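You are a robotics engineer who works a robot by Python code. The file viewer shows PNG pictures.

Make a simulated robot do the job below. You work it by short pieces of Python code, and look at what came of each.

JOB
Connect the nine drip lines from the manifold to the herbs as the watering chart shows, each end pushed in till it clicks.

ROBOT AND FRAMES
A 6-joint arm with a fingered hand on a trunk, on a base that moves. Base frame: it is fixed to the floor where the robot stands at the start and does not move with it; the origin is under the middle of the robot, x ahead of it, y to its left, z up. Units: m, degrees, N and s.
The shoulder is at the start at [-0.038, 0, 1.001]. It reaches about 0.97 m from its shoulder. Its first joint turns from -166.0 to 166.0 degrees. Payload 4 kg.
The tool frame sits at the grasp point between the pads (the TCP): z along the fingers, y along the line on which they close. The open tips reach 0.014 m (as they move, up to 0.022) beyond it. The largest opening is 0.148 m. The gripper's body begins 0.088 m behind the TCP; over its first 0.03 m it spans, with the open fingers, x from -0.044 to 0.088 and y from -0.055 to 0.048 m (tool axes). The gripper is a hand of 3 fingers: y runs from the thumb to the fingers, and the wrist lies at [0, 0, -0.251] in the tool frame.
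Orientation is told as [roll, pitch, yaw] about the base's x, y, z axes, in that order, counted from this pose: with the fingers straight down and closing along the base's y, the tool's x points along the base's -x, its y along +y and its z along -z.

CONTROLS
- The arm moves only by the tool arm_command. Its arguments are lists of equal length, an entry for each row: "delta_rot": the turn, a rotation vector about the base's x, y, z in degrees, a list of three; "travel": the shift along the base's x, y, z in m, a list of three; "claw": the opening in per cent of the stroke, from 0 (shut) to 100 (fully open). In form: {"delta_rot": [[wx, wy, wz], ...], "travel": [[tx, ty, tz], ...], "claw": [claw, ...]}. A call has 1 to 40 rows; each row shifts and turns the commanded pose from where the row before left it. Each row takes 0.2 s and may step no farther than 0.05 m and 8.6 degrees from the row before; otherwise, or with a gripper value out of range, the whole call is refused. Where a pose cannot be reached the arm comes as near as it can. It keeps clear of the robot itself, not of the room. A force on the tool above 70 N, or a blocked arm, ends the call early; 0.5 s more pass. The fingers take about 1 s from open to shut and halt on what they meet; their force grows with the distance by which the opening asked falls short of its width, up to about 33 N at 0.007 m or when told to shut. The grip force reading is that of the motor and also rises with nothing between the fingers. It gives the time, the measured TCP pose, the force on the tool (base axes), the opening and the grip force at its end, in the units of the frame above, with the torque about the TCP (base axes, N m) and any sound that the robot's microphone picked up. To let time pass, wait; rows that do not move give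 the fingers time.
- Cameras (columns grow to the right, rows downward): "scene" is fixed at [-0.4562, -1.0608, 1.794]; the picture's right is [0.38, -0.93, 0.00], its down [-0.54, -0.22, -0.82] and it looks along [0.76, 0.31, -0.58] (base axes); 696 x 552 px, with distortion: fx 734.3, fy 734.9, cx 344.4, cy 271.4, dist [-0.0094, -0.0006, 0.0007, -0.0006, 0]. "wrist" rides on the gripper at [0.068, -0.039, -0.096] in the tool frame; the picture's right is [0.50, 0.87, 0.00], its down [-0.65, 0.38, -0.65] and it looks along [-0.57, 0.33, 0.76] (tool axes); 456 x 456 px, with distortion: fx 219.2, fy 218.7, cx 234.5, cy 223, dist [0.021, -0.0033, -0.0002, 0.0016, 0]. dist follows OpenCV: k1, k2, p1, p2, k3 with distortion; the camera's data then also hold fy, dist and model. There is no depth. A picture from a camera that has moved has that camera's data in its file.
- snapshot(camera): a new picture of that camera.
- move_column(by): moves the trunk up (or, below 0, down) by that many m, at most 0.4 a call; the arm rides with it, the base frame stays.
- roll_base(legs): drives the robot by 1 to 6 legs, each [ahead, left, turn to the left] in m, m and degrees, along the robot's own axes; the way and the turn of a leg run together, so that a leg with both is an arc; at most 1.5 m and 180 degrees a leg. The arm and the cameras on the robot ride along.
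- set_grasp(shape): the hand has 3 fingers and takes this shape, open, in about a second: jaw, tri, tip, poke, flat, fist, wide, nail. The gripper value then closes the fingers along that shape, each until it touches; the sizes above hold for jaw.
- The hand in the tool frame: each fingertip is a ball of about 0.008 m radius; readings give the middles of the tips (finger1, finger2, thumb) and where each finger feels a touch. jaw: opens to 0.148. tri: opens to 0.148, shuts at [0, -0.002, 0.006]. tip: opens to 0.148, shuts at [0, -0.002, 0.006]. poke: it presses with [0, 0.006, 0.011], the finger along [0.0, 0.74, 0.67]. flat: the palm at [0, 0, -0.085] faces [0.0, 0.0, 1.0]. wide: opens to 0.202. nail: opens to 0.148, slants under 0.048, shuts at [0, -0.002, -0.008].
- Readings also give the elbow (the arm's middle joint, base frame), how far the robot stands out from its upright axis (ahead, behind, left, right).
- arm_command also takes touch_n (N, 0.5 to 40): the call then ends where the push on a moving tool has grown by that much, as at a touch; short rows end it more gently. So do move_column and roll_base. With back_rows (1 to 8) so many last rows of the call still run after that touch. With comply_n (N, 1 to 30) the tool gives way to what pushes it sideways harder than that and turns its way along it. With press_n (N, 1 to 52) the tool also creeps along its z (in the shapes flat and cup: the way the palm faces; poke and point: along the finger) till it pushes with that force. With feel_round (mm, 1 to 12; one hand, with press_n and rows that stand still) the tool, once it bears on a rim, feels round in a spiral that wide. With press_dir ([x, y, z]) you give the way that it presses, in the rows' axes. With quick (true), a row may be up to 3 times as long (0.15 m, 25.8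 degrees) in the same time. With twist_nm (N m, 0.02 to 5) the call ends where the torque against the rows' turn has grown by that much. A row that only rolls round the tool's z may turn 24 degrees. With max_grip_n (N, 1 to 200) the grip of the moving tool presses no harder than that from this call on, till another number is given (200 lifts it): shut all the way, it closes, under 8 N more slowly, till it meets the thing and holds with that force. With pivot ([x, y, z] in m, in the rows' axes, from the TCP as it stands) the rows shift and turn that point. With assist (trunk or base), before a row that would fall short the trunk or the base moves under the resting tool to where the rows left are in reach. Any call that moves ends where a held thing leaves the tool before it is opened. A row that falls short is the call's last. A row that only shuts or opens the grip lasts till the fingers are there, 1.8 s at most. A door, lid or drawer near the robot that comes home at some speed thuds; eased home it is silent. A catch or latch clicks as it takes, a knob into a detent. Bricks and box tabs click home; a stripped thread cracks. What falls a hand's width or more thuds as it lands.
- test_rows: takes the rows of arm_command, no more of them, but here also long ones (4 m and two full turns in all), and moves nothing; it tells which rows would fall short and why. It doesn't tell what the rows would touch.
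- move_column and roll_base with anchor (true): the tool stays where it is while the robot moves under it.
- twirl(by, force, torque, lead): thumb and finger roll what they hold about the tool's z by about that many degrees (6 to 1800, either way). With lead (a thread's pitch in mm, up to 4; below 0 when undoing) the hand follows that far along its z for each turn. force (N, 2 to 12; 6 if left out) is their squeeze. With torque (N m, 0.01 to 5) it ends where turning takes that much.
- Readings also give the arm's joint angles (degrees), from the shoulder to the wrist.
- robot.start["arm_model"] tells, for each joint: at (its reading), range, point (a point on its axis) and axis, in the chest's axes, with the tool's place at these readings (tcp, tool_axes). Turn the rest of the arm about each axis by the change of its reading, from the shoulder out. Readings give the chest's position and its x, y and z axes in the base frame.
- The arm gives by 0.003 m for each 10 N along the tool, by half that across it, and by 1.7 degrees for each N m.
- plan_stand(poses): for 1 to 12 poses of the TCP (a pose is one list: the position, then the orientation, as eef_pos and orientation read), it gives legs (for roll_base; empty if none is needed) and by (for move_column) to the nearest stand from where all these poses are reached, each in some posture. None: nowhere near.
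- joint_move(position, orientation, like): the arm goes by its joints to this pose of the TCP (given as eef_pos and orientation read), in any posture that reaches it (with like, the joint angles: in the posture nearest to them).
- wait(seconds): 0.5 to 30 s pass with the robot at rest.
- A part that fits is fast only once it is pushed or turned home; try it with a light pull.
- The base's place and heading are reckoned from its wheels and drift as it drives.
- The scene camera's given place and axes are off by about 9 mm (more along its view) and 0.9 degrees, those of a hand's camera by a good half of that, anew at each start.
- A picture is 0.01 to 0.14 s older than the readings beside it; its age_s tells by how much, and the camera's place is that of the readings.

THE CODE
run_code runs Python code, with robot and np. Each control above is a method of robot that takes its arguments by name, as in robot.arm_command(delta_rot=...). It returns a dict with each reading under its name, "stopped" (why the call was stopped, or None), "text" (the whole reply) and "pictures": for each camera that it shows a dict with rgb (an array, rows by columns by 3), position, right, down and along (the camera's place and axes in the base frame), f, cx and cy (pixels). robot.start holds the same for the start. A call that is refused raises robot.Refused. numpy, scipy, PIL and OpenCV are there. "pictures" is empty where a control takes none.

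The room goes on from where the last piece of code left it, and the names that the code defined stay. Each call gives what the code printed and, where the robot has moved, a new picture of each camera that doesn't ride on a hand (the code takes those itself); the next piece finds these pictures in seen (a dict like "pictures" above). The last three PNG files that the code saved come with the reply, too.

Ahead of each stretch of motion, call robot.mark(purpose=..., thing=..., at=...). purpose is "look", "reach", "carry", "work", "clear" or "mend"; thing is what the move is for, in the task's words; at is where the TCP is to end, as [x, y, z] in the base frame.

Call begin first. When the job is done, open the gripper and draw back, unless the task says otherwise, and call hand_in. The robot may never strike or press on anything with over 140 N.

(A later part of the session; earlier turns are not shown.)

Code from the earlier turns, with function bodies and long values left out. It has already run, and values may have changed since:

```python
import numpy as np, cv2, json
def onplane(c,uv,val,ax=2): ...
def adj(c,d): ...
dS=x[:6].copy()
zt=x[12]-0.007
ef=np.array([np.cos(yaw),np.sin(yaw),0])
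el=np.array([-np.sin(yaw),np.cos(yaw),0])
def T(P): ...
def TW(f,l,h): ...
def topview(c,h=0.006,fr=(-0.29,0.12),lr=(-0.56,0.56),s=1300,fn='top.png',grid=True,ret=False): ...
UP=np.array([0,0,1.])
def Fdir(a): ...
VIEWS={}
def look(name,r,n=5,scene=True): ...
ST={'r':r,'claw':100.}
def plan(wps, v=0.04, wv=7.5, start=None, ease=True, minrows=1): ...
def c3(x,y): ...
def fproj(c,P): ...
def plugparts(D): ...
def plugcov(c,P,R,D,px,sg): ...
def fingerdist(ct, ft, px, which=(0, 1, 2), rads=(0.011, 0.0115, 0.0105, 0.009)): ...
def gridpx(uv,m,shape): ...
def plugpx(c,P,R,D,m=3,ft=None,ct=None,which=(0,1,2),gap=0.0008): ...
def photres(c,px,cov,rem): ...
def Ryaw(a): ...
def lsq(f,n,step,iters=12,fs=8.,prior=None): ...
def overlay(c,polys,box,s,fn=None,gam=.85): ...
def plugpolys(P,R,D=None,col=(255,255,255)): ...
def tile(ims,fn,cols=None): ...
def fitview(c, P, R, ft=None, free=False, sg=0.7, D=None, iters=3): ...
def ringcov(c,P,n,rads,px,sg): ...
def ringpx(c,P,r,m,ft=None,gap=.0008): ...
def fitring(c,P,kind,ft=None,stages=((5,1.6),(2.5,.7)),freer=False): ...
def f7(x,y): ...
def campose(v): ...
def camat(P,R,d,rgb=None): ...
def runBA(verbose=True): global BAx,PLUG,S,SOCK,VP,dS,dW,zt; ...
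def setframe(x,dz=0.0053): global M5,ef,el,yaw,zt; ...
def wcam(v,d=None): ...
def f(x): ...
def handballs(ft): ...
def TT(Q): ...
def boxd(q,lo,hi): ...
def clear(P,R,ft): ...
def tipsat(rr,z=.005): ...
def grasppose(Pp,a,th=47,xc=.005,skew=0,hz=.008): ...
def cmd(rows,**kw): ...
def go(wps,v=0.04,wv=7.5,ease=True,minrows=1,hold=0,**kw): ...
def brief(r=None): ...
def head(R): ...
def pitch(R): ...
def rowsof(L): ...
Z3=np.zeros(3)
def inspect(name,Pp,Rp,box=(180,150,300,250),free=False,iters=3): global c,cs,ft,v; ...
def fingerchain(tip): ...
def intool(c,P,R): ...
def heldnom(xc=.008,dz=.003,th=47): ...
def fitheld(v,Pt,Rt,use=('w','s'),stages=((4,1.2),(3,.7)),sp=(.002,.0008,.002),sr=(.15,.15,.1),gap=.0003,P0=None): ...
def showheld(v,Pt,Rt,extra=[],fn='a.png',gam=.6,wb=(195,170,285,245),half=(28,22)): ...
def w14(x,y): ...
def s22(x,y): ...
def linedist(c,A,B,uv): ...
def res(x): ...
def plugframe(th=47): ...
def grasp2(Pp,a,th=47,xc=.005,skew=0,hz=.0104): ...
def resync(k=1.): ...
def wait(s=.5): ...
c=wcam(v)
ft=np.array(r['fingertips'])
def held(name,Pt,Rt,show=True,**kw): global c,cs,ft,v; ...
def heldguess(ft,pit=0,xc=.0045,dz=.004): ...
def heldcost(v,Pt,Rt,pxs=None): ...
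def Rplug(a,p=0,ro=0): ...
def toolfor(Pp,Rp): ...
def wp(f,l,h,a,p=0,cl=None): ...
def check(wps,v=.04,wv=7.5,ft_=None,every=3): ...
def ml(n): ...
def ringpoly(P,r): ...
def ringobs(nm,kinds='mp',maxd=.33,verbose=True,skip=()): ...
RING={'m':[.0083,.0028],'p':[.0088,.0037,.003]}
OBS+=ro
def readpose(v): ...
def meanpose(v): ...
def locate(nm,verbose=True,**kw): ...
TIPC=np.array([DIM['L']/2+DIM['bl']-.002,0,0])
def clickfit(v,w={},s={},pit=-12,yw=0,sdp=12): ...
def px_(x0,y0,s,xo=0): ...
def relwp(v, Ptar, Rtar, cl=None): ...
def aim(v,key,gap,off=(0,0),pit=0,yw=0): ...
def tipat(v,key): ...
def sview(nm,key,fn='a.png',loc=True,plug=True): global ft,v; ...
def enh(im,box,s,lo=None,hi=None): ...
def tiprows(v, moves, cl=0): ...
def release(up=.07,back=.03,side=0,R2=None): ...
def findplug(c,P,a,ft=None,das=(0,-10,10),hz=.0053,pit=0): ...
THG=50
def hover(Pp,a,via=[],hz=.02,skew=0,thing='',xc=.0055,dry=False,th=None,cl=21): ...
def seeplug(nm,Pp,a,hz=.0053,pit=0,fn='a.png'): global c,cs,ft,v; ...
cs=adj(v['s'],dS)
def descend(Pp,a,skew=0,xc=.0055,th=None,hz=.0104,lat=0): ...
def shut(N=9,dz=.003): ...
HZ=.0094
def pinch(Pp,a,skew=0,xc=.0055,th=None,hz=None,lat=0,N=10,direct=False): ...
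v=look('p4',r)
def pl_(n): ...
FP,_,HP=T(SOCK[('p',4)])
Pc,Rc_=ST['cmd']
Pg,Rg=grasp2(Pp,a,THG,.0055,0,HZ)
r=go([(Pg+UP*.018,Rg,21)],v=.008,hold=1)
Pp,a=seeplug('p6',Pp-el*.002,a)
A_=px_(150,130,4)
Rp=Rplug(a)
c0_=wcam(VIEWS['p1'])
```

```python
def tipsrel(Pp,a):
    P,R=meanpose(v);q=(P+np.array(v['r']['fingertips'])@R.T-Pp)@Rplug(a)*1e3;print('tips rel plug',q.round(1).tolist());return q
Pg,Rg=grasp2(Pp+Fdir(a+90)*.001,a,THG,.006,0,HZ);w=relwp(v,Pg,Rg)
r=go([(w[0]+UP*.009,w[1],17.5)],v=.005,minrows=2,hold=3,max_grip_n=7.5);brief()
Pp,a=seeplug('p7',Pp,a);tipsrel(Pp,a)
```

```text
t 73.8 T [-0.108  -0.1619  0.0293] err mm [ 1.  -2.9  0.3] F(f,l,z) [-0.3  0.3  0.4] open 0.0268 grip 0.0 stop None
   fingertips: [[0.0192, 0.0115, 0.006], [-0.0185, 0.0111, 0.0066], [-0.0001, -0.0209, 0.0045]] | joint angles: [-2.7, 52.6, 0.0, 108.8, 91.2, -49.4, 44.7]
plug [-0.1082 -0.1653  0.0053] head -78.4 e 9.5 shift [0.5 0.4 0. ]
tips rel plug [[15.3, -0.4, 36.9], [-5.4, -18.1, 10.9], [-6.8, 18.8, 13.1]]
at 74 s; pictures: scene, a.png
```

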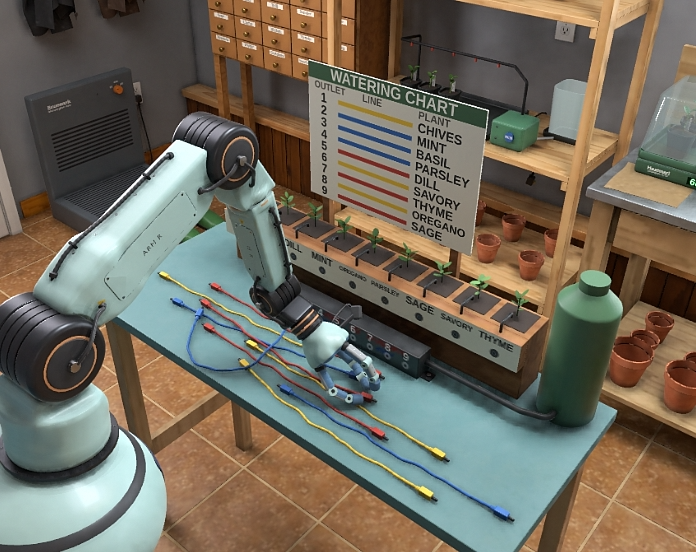

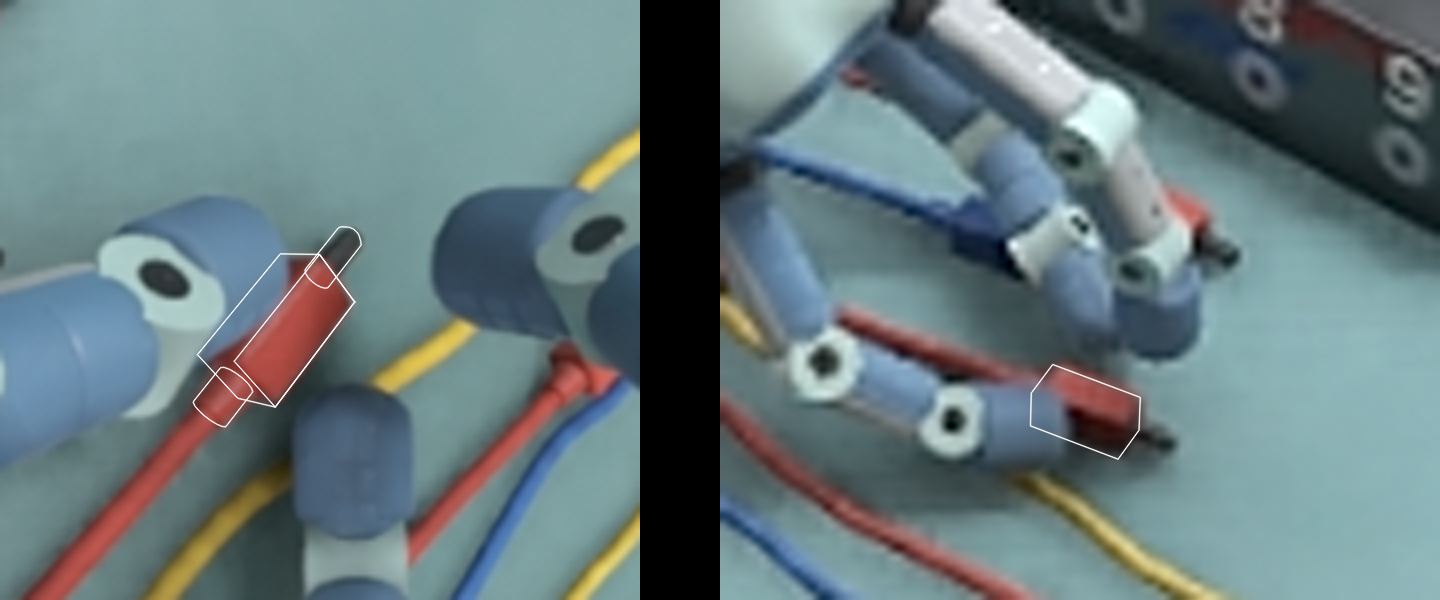

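```python
r=cmd(rowsof([(-Fdir(a)*.0012+Fdir(a+90)*.0008,14),(-UP*.001,14),(-UP*.003,14),(-UP*.003,14)]));brief()
r=cmd(rowsof([(Z3,14)]*4),press_n=2,press_dir=[0,0,-1]);brief()
Pp,a=seeplug('p8',Pp,a);tipsrel(Pp,a)
```

```text
t 74.9 T [-0.1076 -0.1599  0.0235] err mm [ 1.1 -2.2  1.5] F(f,l,z) [ 0.4 -0.1  0.3] open 0.0204 grip 0.0 stop None
   fingertips: [[0.0157, 0.0094, 0.0059], [-0.0149, 0.0092, 0.0063], [0.0001, -0.0192, 0.0064]] | joint angles: [-2.9, 53.6, 0.0, 108.3, 91.0, -49.5, 45.4]
t 76.1 T [-0.1084 -0.1605  0.0228] err mm [0. 0. 0.] F(f,l,z) [ 0.2 -0.2  1.4] open 0.0211 grip 0.1 stop None
   fingertips: [[0.0157, 0.0094, 0.0059], [-0.0157, 0.0089, 0.0047], [0.0001, -0.0192, 0.0064]] | joint angles: [-2.9, 53.7, 0.0, 108.2, 90.9, -49.5, 45.4]
plug [-0.1077 -0.1656  0.0053] head -78.2 e 10.2 shift [ 0.6 -0.3  0. ]
tips rel plug [[11.1, -0.5, 26.9], [-7.6, -15.1, 6.2], [-6.1, 17.2, 5.6]]
at 76 s; pictures: scene, a.png
```

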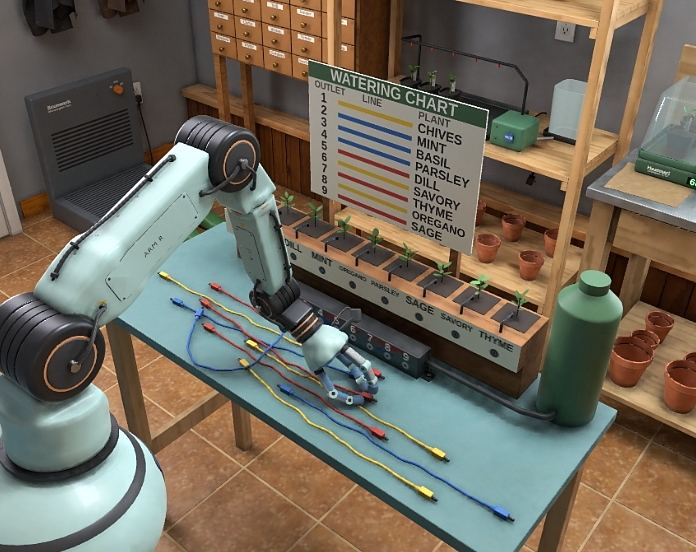

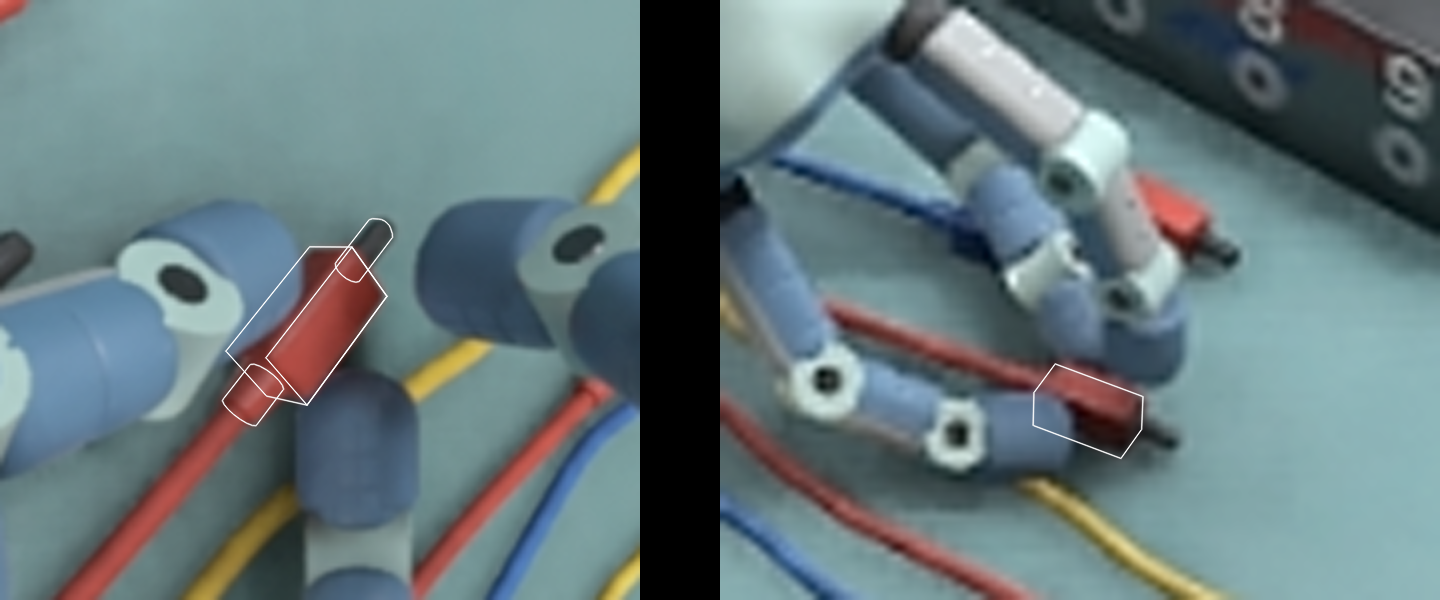

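```python
r=cmd(rowsof([(-UP*.0018+Fdir(a+90)*.0005,14),(Z3,14),(Z3,0),(Z3,0),(Z3,0),(Z3,0)]),max_grip_n=7.5);brief()
v=look('p9',r);P,R=meanpose(v);print('tip heights',(TT(P+np.array(r['fingertips'])@R.T)[:,2]*1e3).round(1))
Pt,Rt=held('p9',R.T@(Pp+UP*.001-P),R.T@Rplug(a,-3),sp=(.002,.0015,.002))
```

```text
t 78.0 T [-0.1091 -0.1605  0.0217] err mm [-1.2  0.3  0.7] F(f,l,z) [0.  0.  2.3] open 0.0064 grip 5.5 stop None
   fingertips: [[0.0032, 0.0015, 0.0054], [-0.0121, 0.0079, 0.0059], [0.0008, -0.0125, 0.0067]] | touch: [[0.0, 0.0039, 0.0132], [-0.0089, 0.0026, 0.0053], [-0.003, -0.0068, 0.006]] | joint angles: [-3.0, 53.9, 0.0, 108.2, 90.9, -49.6, 45.7]
tip heights [20.5 12.2 13. ]
fit e 9.8 [0.1355 0.156 ] in hand [ 8.2 -2.4 -5.3] rpy [-9.9  4.1 -0.2] tips [ -0.4  -0.3  14.9  -6.3 -11.7   4.4  -5.2  11.9   9.2]
held at [-0.11   -0.1675  0.0058] head -79.1 pitch -0.9 roll -9.6
at 78 s; pictures: scene, a.png
```

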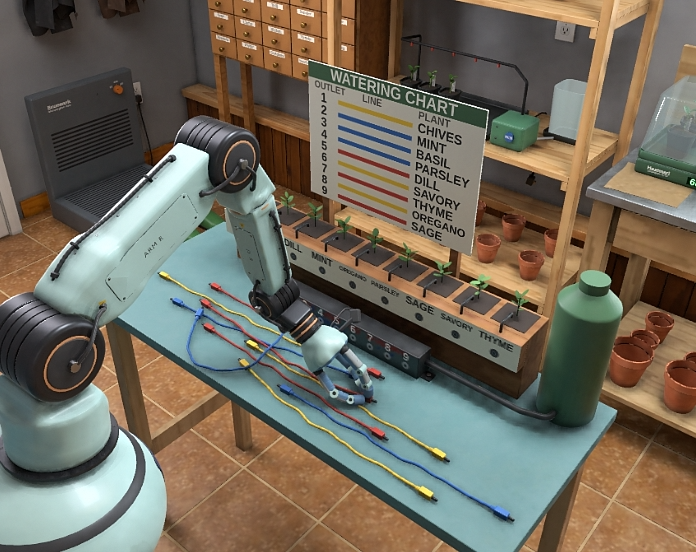

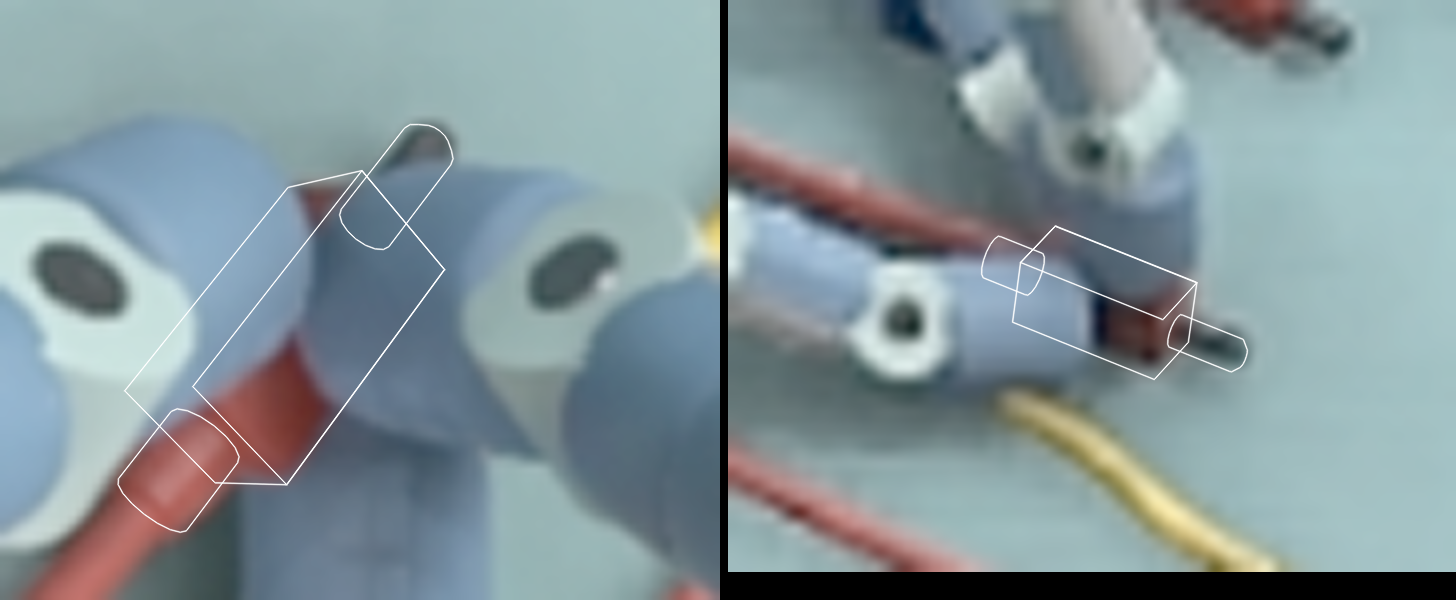

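```python
robot.mark(purpose='carry',thing='red drip line to THYME',at=list(SOCK[('p',8)]-ef*.045))
r=cmd(rowsof([(UP*.002,0),(UP*.002,0),(UP*.003,0),(UP*.005,0),(Z3,0)]));brief()
Pt,Rt=held('p10',*heldguess(r['fingertips'],-12,.006,.0065),sp=(.002,.001,.002),sr=(.1,.3,.1))
```

```text
t 79.3 T [-0.1094 -0.1603  0.031 ] err mm [-1.4  0.5 -2. ] F(f,l,z) [ 0.8 -0.4  0. ] open 0.0071 grip 7.4 stop None
   fingertips: [[0.0004, 0.0011, 0.0046], [-0.0109, 0.0088, 0.0049], [-0.0001, -0.0115, 0.0057]] | touch: [[-0.0039, 0.0008, 0.0095], [-0.0069, 0.002, 0.0046], [-0.0029, -0.007, 0.0053]] | joint angles: [-2.8, 52.4, 0.0, 108.8, 91.5, -49.5, 44.4]
fit e 8.6 [-0.3074  0.307 ] in hand [ 7.5 -1.1 -3.9] rpy [-7.4 16.8 -2.3] tips [ -4.3  -1.7  11.   -6.  -13.2   3.8  -7.    9.7   6. ]
held at [-0.1084 -0.1666  0.0168] head -81.9 pitch -13.5 roll -7.4
at 79 s; pictures: scene, a.png
```

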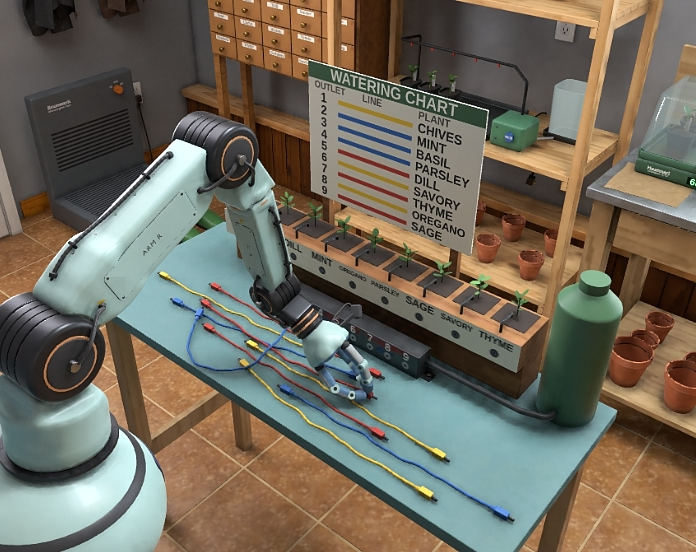

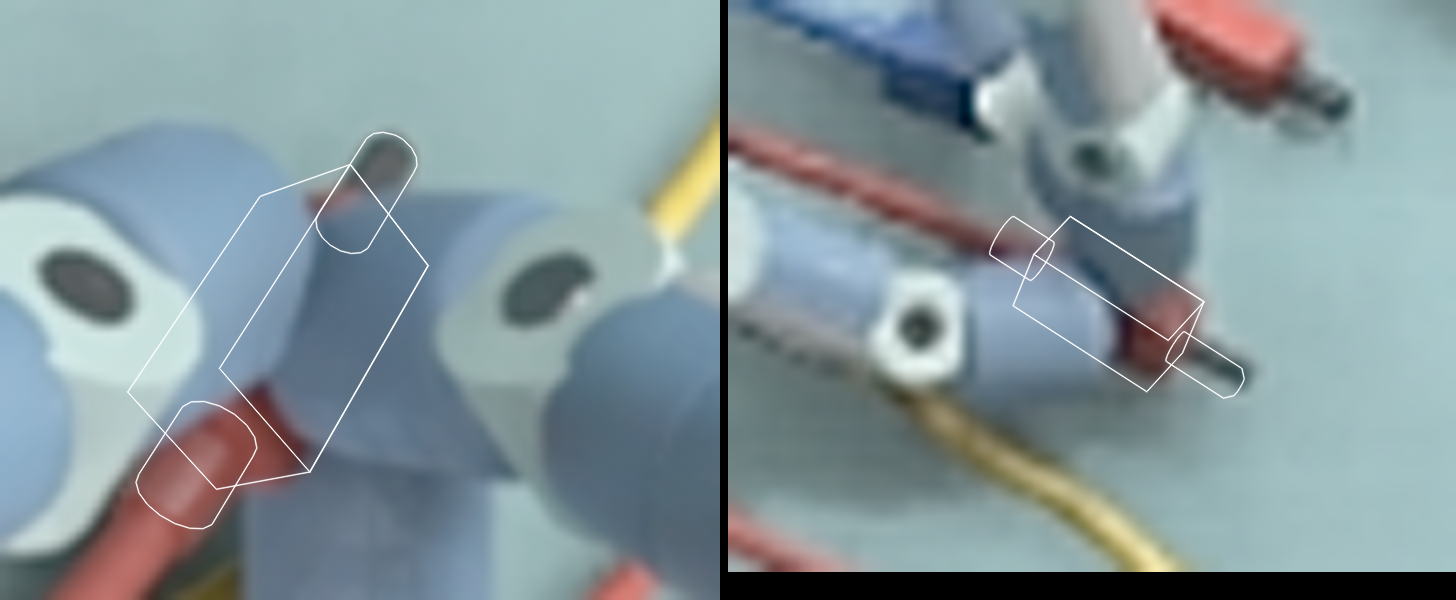

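```python
A_=px_(195,170,8)
Pt,Rt=clickfit(v,w={'tip':A_(388,160),'rel':A_(168,500),'ax':A_(360,195)},s={'tip':tuple(fproj(cs,meanpose(v)[0]+meanpose(v)[1]@(Pt+Rt@TIPC))[0]+[.6,-.5])},pit=-13,yw=0)
key=('p',8)
wps=[wp(-.112,-.22,.05,-80,-5),wp(-.10,-.335,.10,-50,0),wp(-.035,-.345,HP+.003,-8,0),wp(FP-.035,pl_(8),HP+.0015,0,0)]
rows=check(wps,v=.035)
r=go(wps,v=.035,hold=1);brief();sview('j0',key,'a.png');topview(adj(v['s'],dS))
```

```text
xc,lat,dz,yaw,pitch,roll [  5.2  -0.2   6.1  -1.5 -13.8   6.5] res [-0.1  1.2  1.2 -0.2 -0.1  1.1  0.  -0.6  0.2  0.7 -0.6 -0.7  0.7]
rows 15 min [ -2.  43.   0.  99. -54. -54.  34.] max [ 41.  52.   0. 123.  93. -45.  80.] step 14.9 ikerr 0.0000 {}
t 82.7 T [ 0.0069 -0.336   0.121 ] err mm [-1.1  0.8 -1.2] F(f,l,z) [-0.2 -0.2 -1.1] open 0.006 grip 4.8 stop None
   fingertips: [[-0.0009, -0.0008, 0.0044], [-0.0104, 0.0075, 0.0056], [-0.0001, -0.0115, 0.0057]] | touch: [-, [-0.0095, 0.0034, 0.0061], [-0.003, -0.008, 0.0061]] | joint angles: [39.6, 50.5, 0.0, 99.3, -53.0, -44.7, 79.3]
located by 1 rings: shift [-0.4  1.6 -0.4] sd [1.2 0.4 0.9] rot [-0.    0.01  0.02] res 0.1
tip from socket (f,l,h) mm [-13.4   2.   -0.8]
at 84 s; pictures: scene, a.png, top.png
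```

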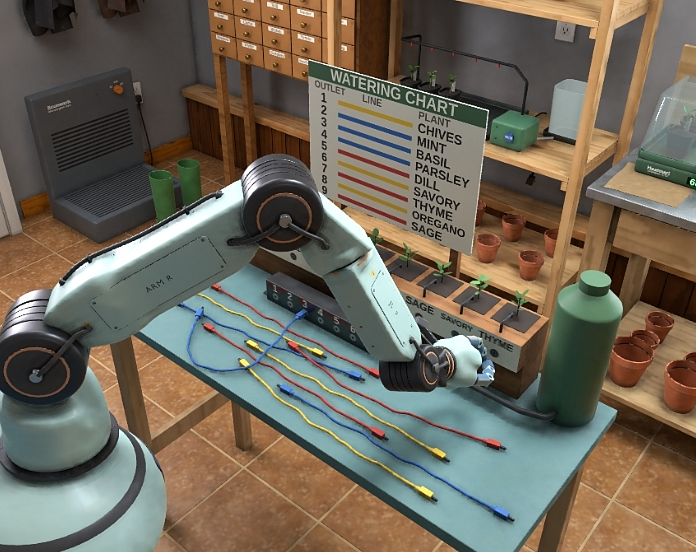

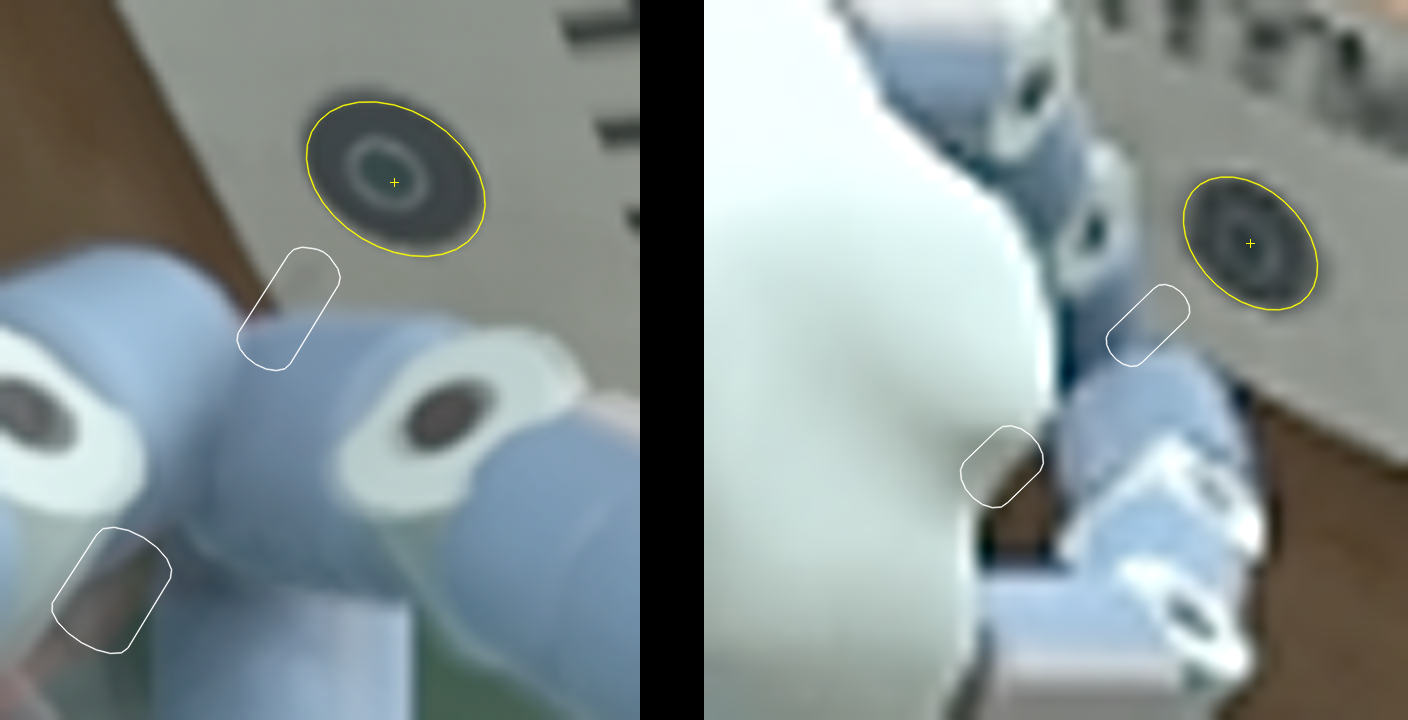

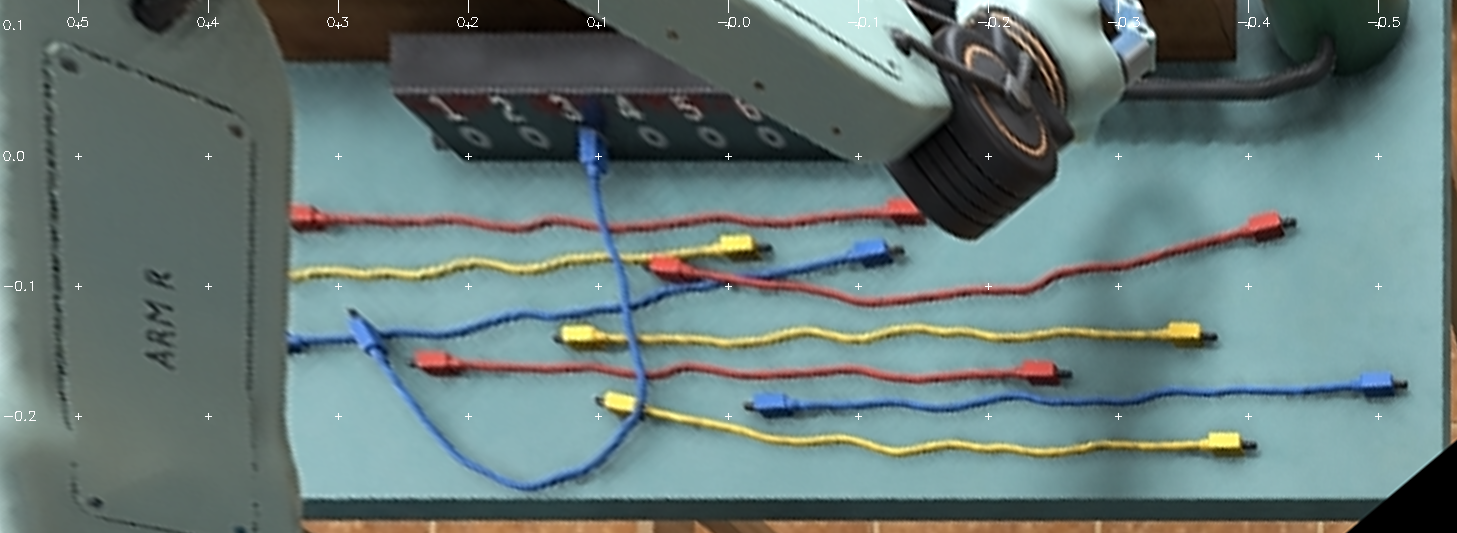

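```python
MISHAP=['thumb brushed manifold corner ~1N','red plug slid out at lift (~1cm)','red plug dropped ~10cm on table']
v=look('j0',r);OBS+=ringobs('j0',maxd=.36)
cs=adj(v['s'],dS);Pp,a,e=findplug(cs,TW(-.053,-.414,0),-77);print(T(Pp),a,e)
Pc,Rc_=ST['cmd']
def hover(Pp,a,via=[],hz=.016,skew=0,thing='',xc=.0065,dry=False,th=None,cl=17,purpose='reach'):
    Pg,Rg=grasp2(Pp,a,th or THG,xc,skew,HZ);wps=via+[(Pg+UP*(hz+.035)-Fdir(a)*.004,Rg,cl),(Pg+UP*hz,Rg,cl)]
    check(wps,ft_=tipsat(.022));print('at grasp',clear(Pg,Rg,tipsat(.019)))
    if dry: return
    robot.mark(purpose=purpose,thing=thing,at=list(Pg));r=go(wps);brief()
hover(Pp,a,via=[(Pc-ef*.035-el*.015,Ryaw(-.3)@Rc_,17)],thing='red drip line',purpose='mend')
Pp,a=seeplug('q1',Pp,a);tipsrel(Pp,a)
```

```text
['p8 dl-1.6 dh0.7 r[8.9 3.8 2.9] e3', 'p9 dl-0.3 dh0.7 r[8.9 3.9 2.7] e2']
[-0.0546 -0.4139  0.0053] -77.79259780804263 10.807721877241125
rows 14 min [ 23.  46.   0.  87. -48. -44.  20.] max [ 39.  59.   0. 111.  85. -35.  77.] step 13.4 ikerr 0.0000 {'table': (15.1, 'f22', 14)}
at grasp {'table': (np.float64(0.3), 'f22')}
t 86.8 T [-0.0552 -0.4102  0.0345] err mm [ 0.6 -0.2 -1.5] F(f,l,z) [-0.5 -0.3 -0.3] open 0.0245 grip 0.1 stop None
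   fingertips: [[0.0182, 0.0095, 0.0059], [-0.0181, 0.0108, 0.0062], [-0.0004, -0.0203, 0.0056]] | joint angles: [23.6, 59.5, 0.0, 86.6, 82.7, -36.6, 23.2]
plug [-0.0551 -0.4145  0.0053] head -76.7 e 9.0 shift [-0.5 -0.6  0. ]
tips rel plug [[13.5, 0.6, 40.1], [-6.6, -17.8, 16.0], [-6.2, 18.0, 16.8]]
at 87 s; pictures: scene, a.png
```

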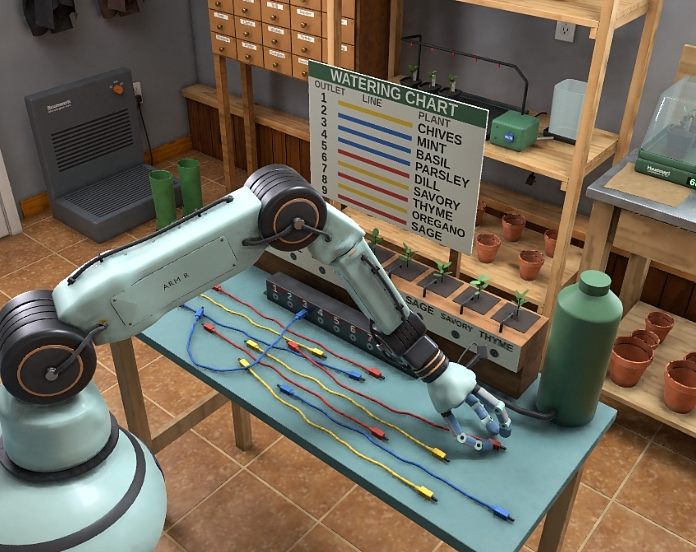

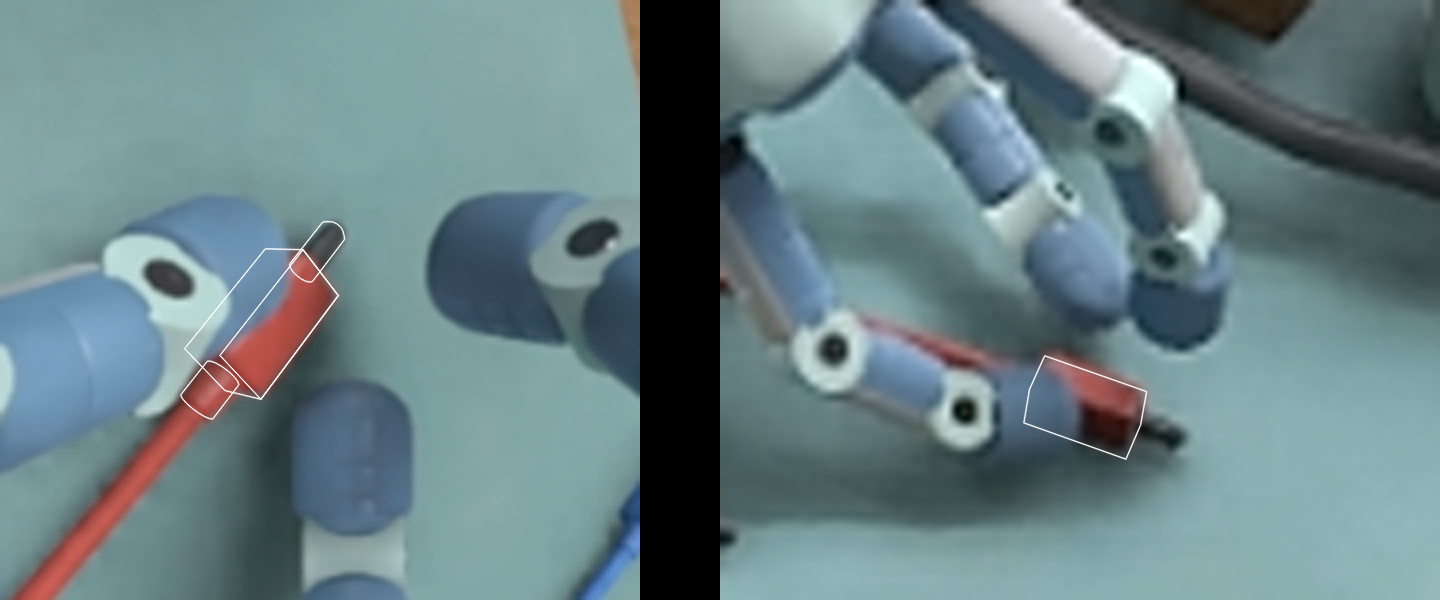

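```python
def seat(Pp,a,skew=0,xc=.0065,th=None,lat=0,hz=.0105,cl=11.5,F=4):
    Pg,Rg=grasp2(np.array(Pp)+Fdir(a+90)*lat,a,th or THG,xc-.001,skew,hz-.001);w=relwp(v,Pg,Rg)
    rows=plan([(w[0]+UP*.009,w[1],None),(w[0]+UP*.004,w[1],None)],.006,3,start=ST['cmd'],ease=False)
    for d in(.002,.0015): rows['travel'].append([0,0,-d]);rows['delta_rot'].append([0,0,0]);rows['claw'].append(cl)
    r=cmd(rows,max_grip_n=12)
    r=cmd(rowsof([(Z3,cl)]*3),press_n=F,press_dir=[0,0,-1]);brief();return r
r=seat(Pp,a)
Pp2,a2=seeplug('q2',Pp,a);tipsrel(Pp,a)
```

```text
t 88.9 T [-0.0573 -0.4091  0.0208] err mm [0. 0. 0.] F(f,l,z) [0.5 0.  1.9] open 0.016 grip 0.0 stop None
   fingertips: [[0.0145, 0.008, 0.0056], [-0.0138, 0.009, 0.0061], [0.0001, -0.016, 0.0054]] | touch: [-, [-0.0214, 0.0072, 0.011], [-0.005, -0.0167, 0.0144]] | joint angles: [23.8, 60.9, 0.0, 87.0, 77.8, -36.3, 27.3]
plug [-0.057  -0.4145  0.0053] head -76.5 e 13.2 shift [-1.9  0.   0. ]
tips rel plug [[9.8, -0.4, 23.6], [-5.1, -15.0, 4.4], [-5.9, 13.6, 5.1]]
at 89 s; pictures: scene, a.png
```

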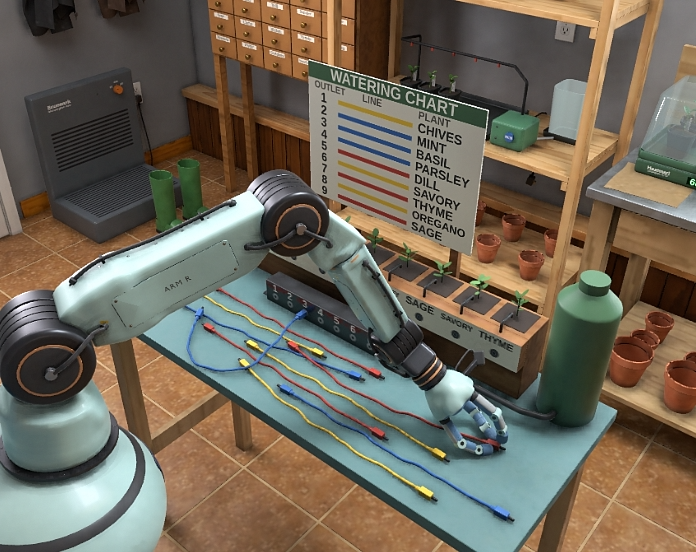

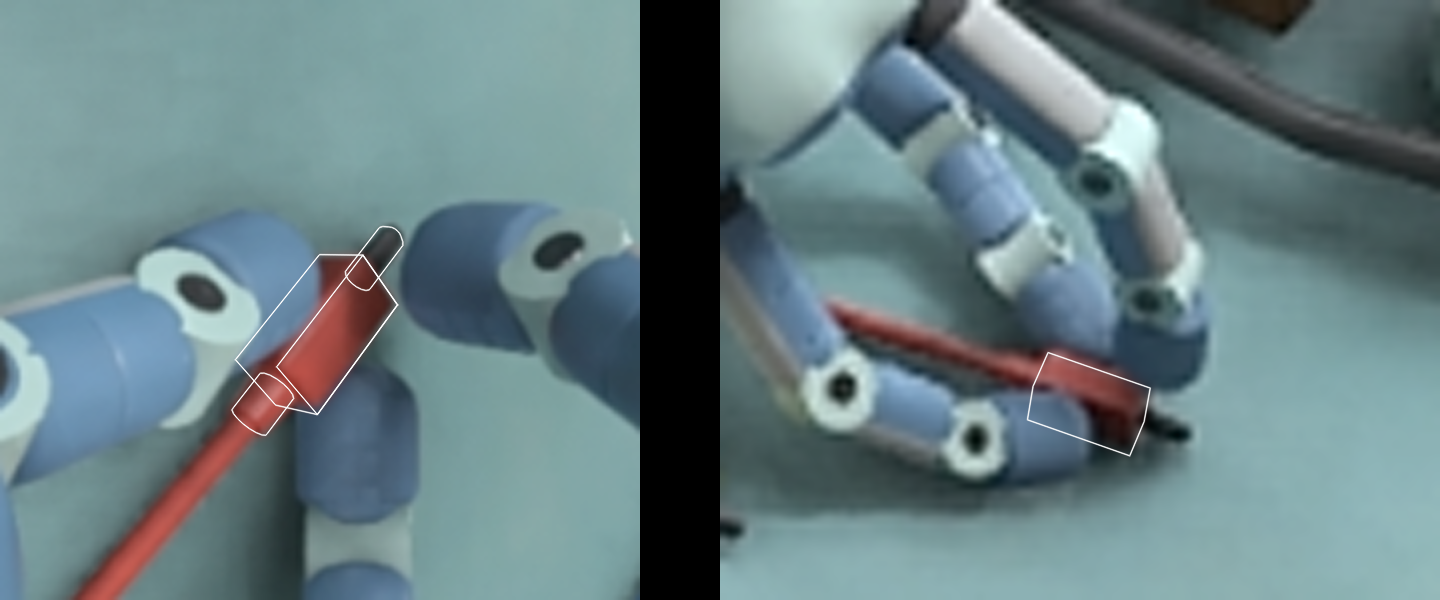

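```python
r=cmd(rowsof([(-UP*.0012,0)]+[(Z3,0)]*4),max_grip_n=12);brief()
v=look('q3',r);P,R=meanpose(v);print('tip heights',(TT(P+np.array(r['fingertips'])@R.T)[:,2]*1e3).round(1))
Pt,Rt=held('q3',R.T@(Pp2+UP*.001-P),R.T@Rplug(a,-5),sp=(.002,.0015,.002))
```

```text
t 90.1 T [-0.0554 -0.4107  0.0181] err mm [ 1.4 -2.1 -1.5] F(f,l,z) [0.8 0.1 5.2] open 0.0084 grip 11.9 stop None
   fingertips: [[0.0041, 0.0032, 0.0054], [-0.0093, 0.0082, 0.0058], [0.0003, -0.0115, 0.0051]] | touch: [[0.0011, 0.0053, 0.0127], [-0.0078, 0.0026, 0.0049], [-0.0013, -0.0067, 0.005]] | joint angles: [23.8, 61.1, 0.0, 86.8, 77.8, -36.4, 27.3]
tip heights [19.3 11.8 11.5]
fit e 9.0 [0.7261 0.116 ] in hand [ 7.7 -0.9 -0.8] rpy [18.7 13.6 -4.6] tips [-0.6  3.5 11.1 -4.2 -9.7  6.8 -6.4 10.7 -0.9]
held at [-0.0551 -0.417   0.0078] head -78.8 pitch -10.6 roll 18.4
at 90 s; pictures: scene, a.png
```

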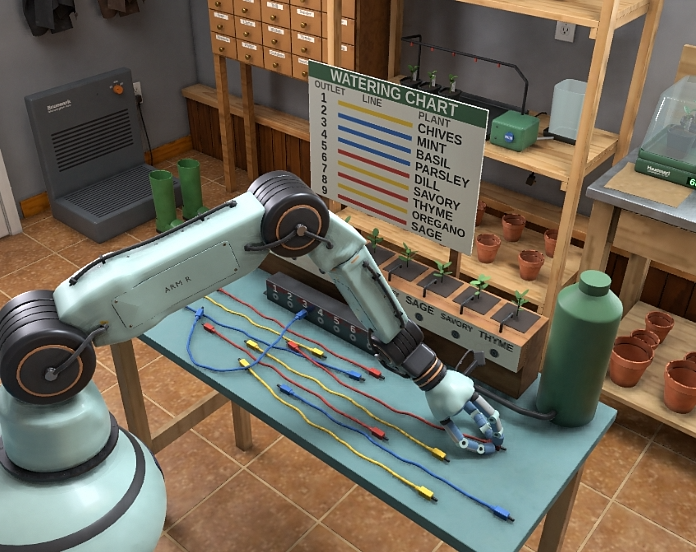

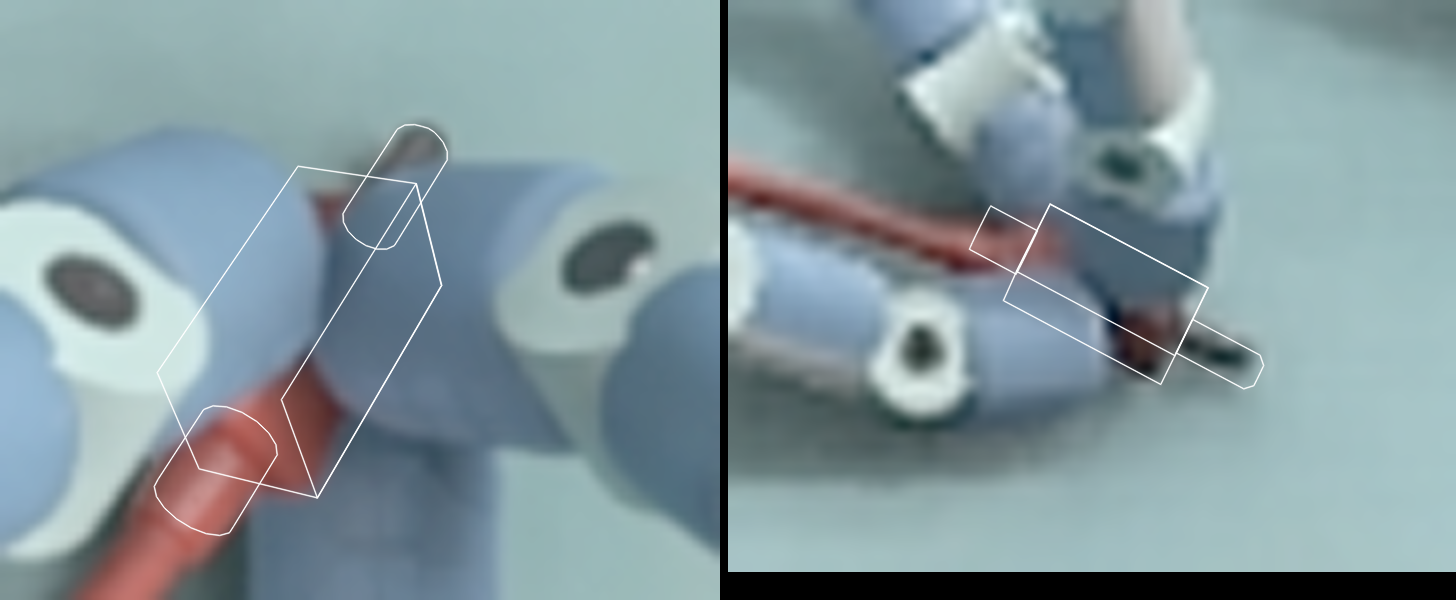

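```python
robot.mark(purpose='carry',thing='red drip line to THYME',at=list(SOCK[('p',8)]-ef*.045))
def lift(a,h=.02):
    r=cmd(rowsof([(UP*.002,0),(UP*.003,0),(UP*.006,0),(UP*(h-.011),0)]));brief();return r
r=lift(a)
Pt,Rt=held('q4',*heldguess(r['fingertips'],-16,.006,.0045),sp=(.002,.001,.002),sr=(.03,.3,.1))
```

```text
t 91.4 T [-0.0569 -0.4094  0.0378] err mm [ 0.3 -0.4 -1.8] F(f,l,z) [-0.5 -0.1  0.5] open 0.0086 grip 8.5 stop None
   fingertips: [[0.0028, 0.0012, 0.0036], [-0.0104, 0.0079, 0.006], [0.0003, -0.0115, 0.0051]] | touch: [[-0.0017, 0.0012, 0.0096], [-0.0081, 0.0036, 0.0062], [-0.0035, -0.0066, 0.0051]] | joint angles: [23.9, 58.5, 0.0, 88.4, 79.2, -36.0, 25.5]
fit e 10.0 [0.4447 0.0959] in hand [ 7.4 -0.7 -1.4] rpy [-0.8 17.8 -2. ] tips [ -3.8   0.4  11.1  -4.6 -11.8   2.4  -6.4  10.3   3. ]
held at [-0.0561 -0.415   0.026 ] head -78.7 pitch -14.5 roll -1.0
at 92 s; pictures: scene, a.png
```

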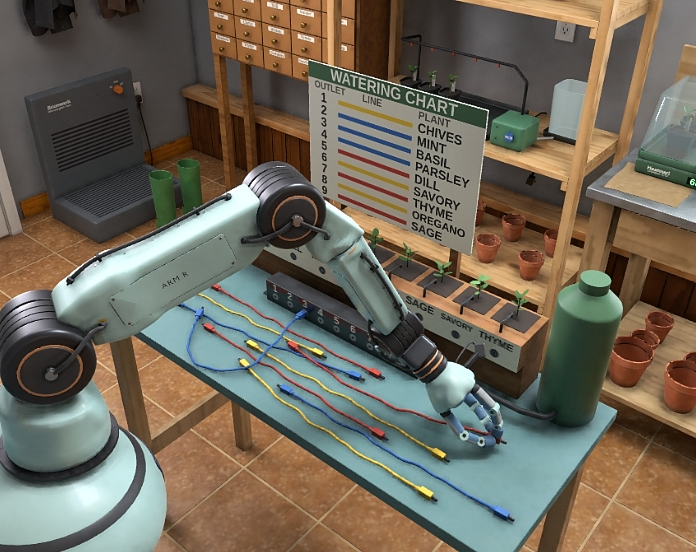

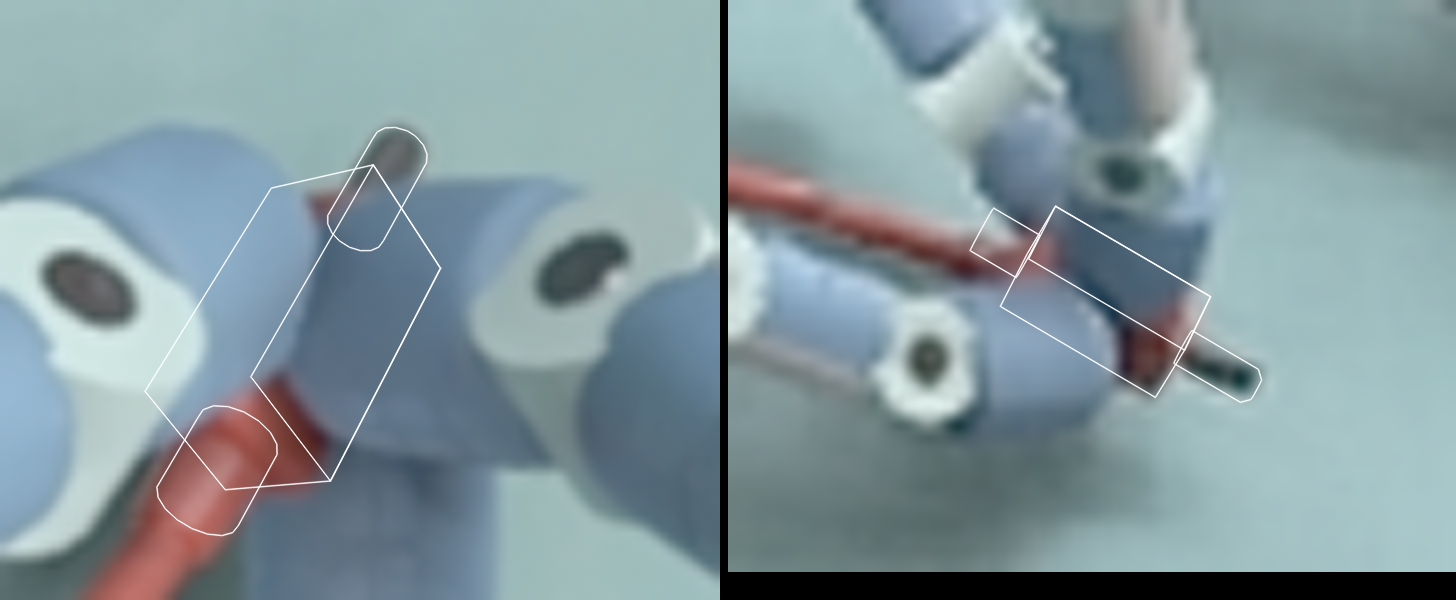

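```python
key=('p',8)
wps=[wp(-.085,-.48,.07,-72,-8),wp(-.10,-.515,.105,-55,-3),wp(-.075,-.42,HP+.004,-18,0),wp(-.015,-.348,HP+.002,-2,0),wp(FP-.034,pl_(8),HP+.001,0,0)]
rows=check(wps,v=.03,wv=6.5)
r=go(wps,v=.03,wv=6.5,hold=1);brief()
def sview(nm,key,fn='a.png',plug=True,skip=False):
    global v,ft,SB
    v=look(nm,ST['r'],n=6);ft=np.array(ST['r']['fingertips'])
    locate(nm,verbose=False,skip=(key,) if skip else ())
    P,R=meanpose(v);cc=wcam(v);cs=adj(v['s'],dS);pol=[(ringpoly(SOCK[key],RING[key[0]][0]),(255,255,0),'line'),(SOCK[key][None],(255,255,0),'pt')]
    if plug: pol+=plugpolys(P+R@Pt,R@Rt)[2:]
    u=fproj(cs,P+R@Pt)[0].astype(int);SB=px_(u[0]-20,u[1]-24,16,640)
    tile([overlay(cc,pol,(205,155,285,245),8,gam=.6),overlay(cs,pol,(u[0]-20,u[1]-24,u[0]+20,u[1]+21),16,gam=.6)],fn);tipat(v,key)
WB=px_(205,155,8)
sview('k0',key);topview(adj(v['s'],dS))
```

```text
rows 17 min [ 25.  50.   0.  90. -58. -54.  28.] max [ 49.  58.   0. 108.  76. -36.  89.] step 15.5 ikerr 0.0000 {}
t 96.1 T [ 0.0111 -0.3393  0.1146] err mm [ 1.5 -0.8 -3.8] F(f,l,z) [-0.3  0.  -0.8] open 0.0059 grip 5.6 stop None
   fingertips: [[0.0025, 0.0018, 0.0045], [-0.0091, 0.0059, 0.0062], [-0.0006, -0.0093, 0.0053]] | touch: [-, [-0.0077, 0.0029, 0.0107], [-0.002, -0.0061, 0.0084]] | joint angles: [41.6, 54.3, 0.0, 95.3, -58.2, -50.7, 88.4]
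located by 2 rings: shift [-1.6  0.3  0.2] sd [0.3 0.2 0.3] rot [ 0.01 -0.    0.  ] res 0.2
tip from socket (f,l,h) mm [-11.2  -0.3  -3. ]
at 96 s; pictures: scene, a.png, top.png
```

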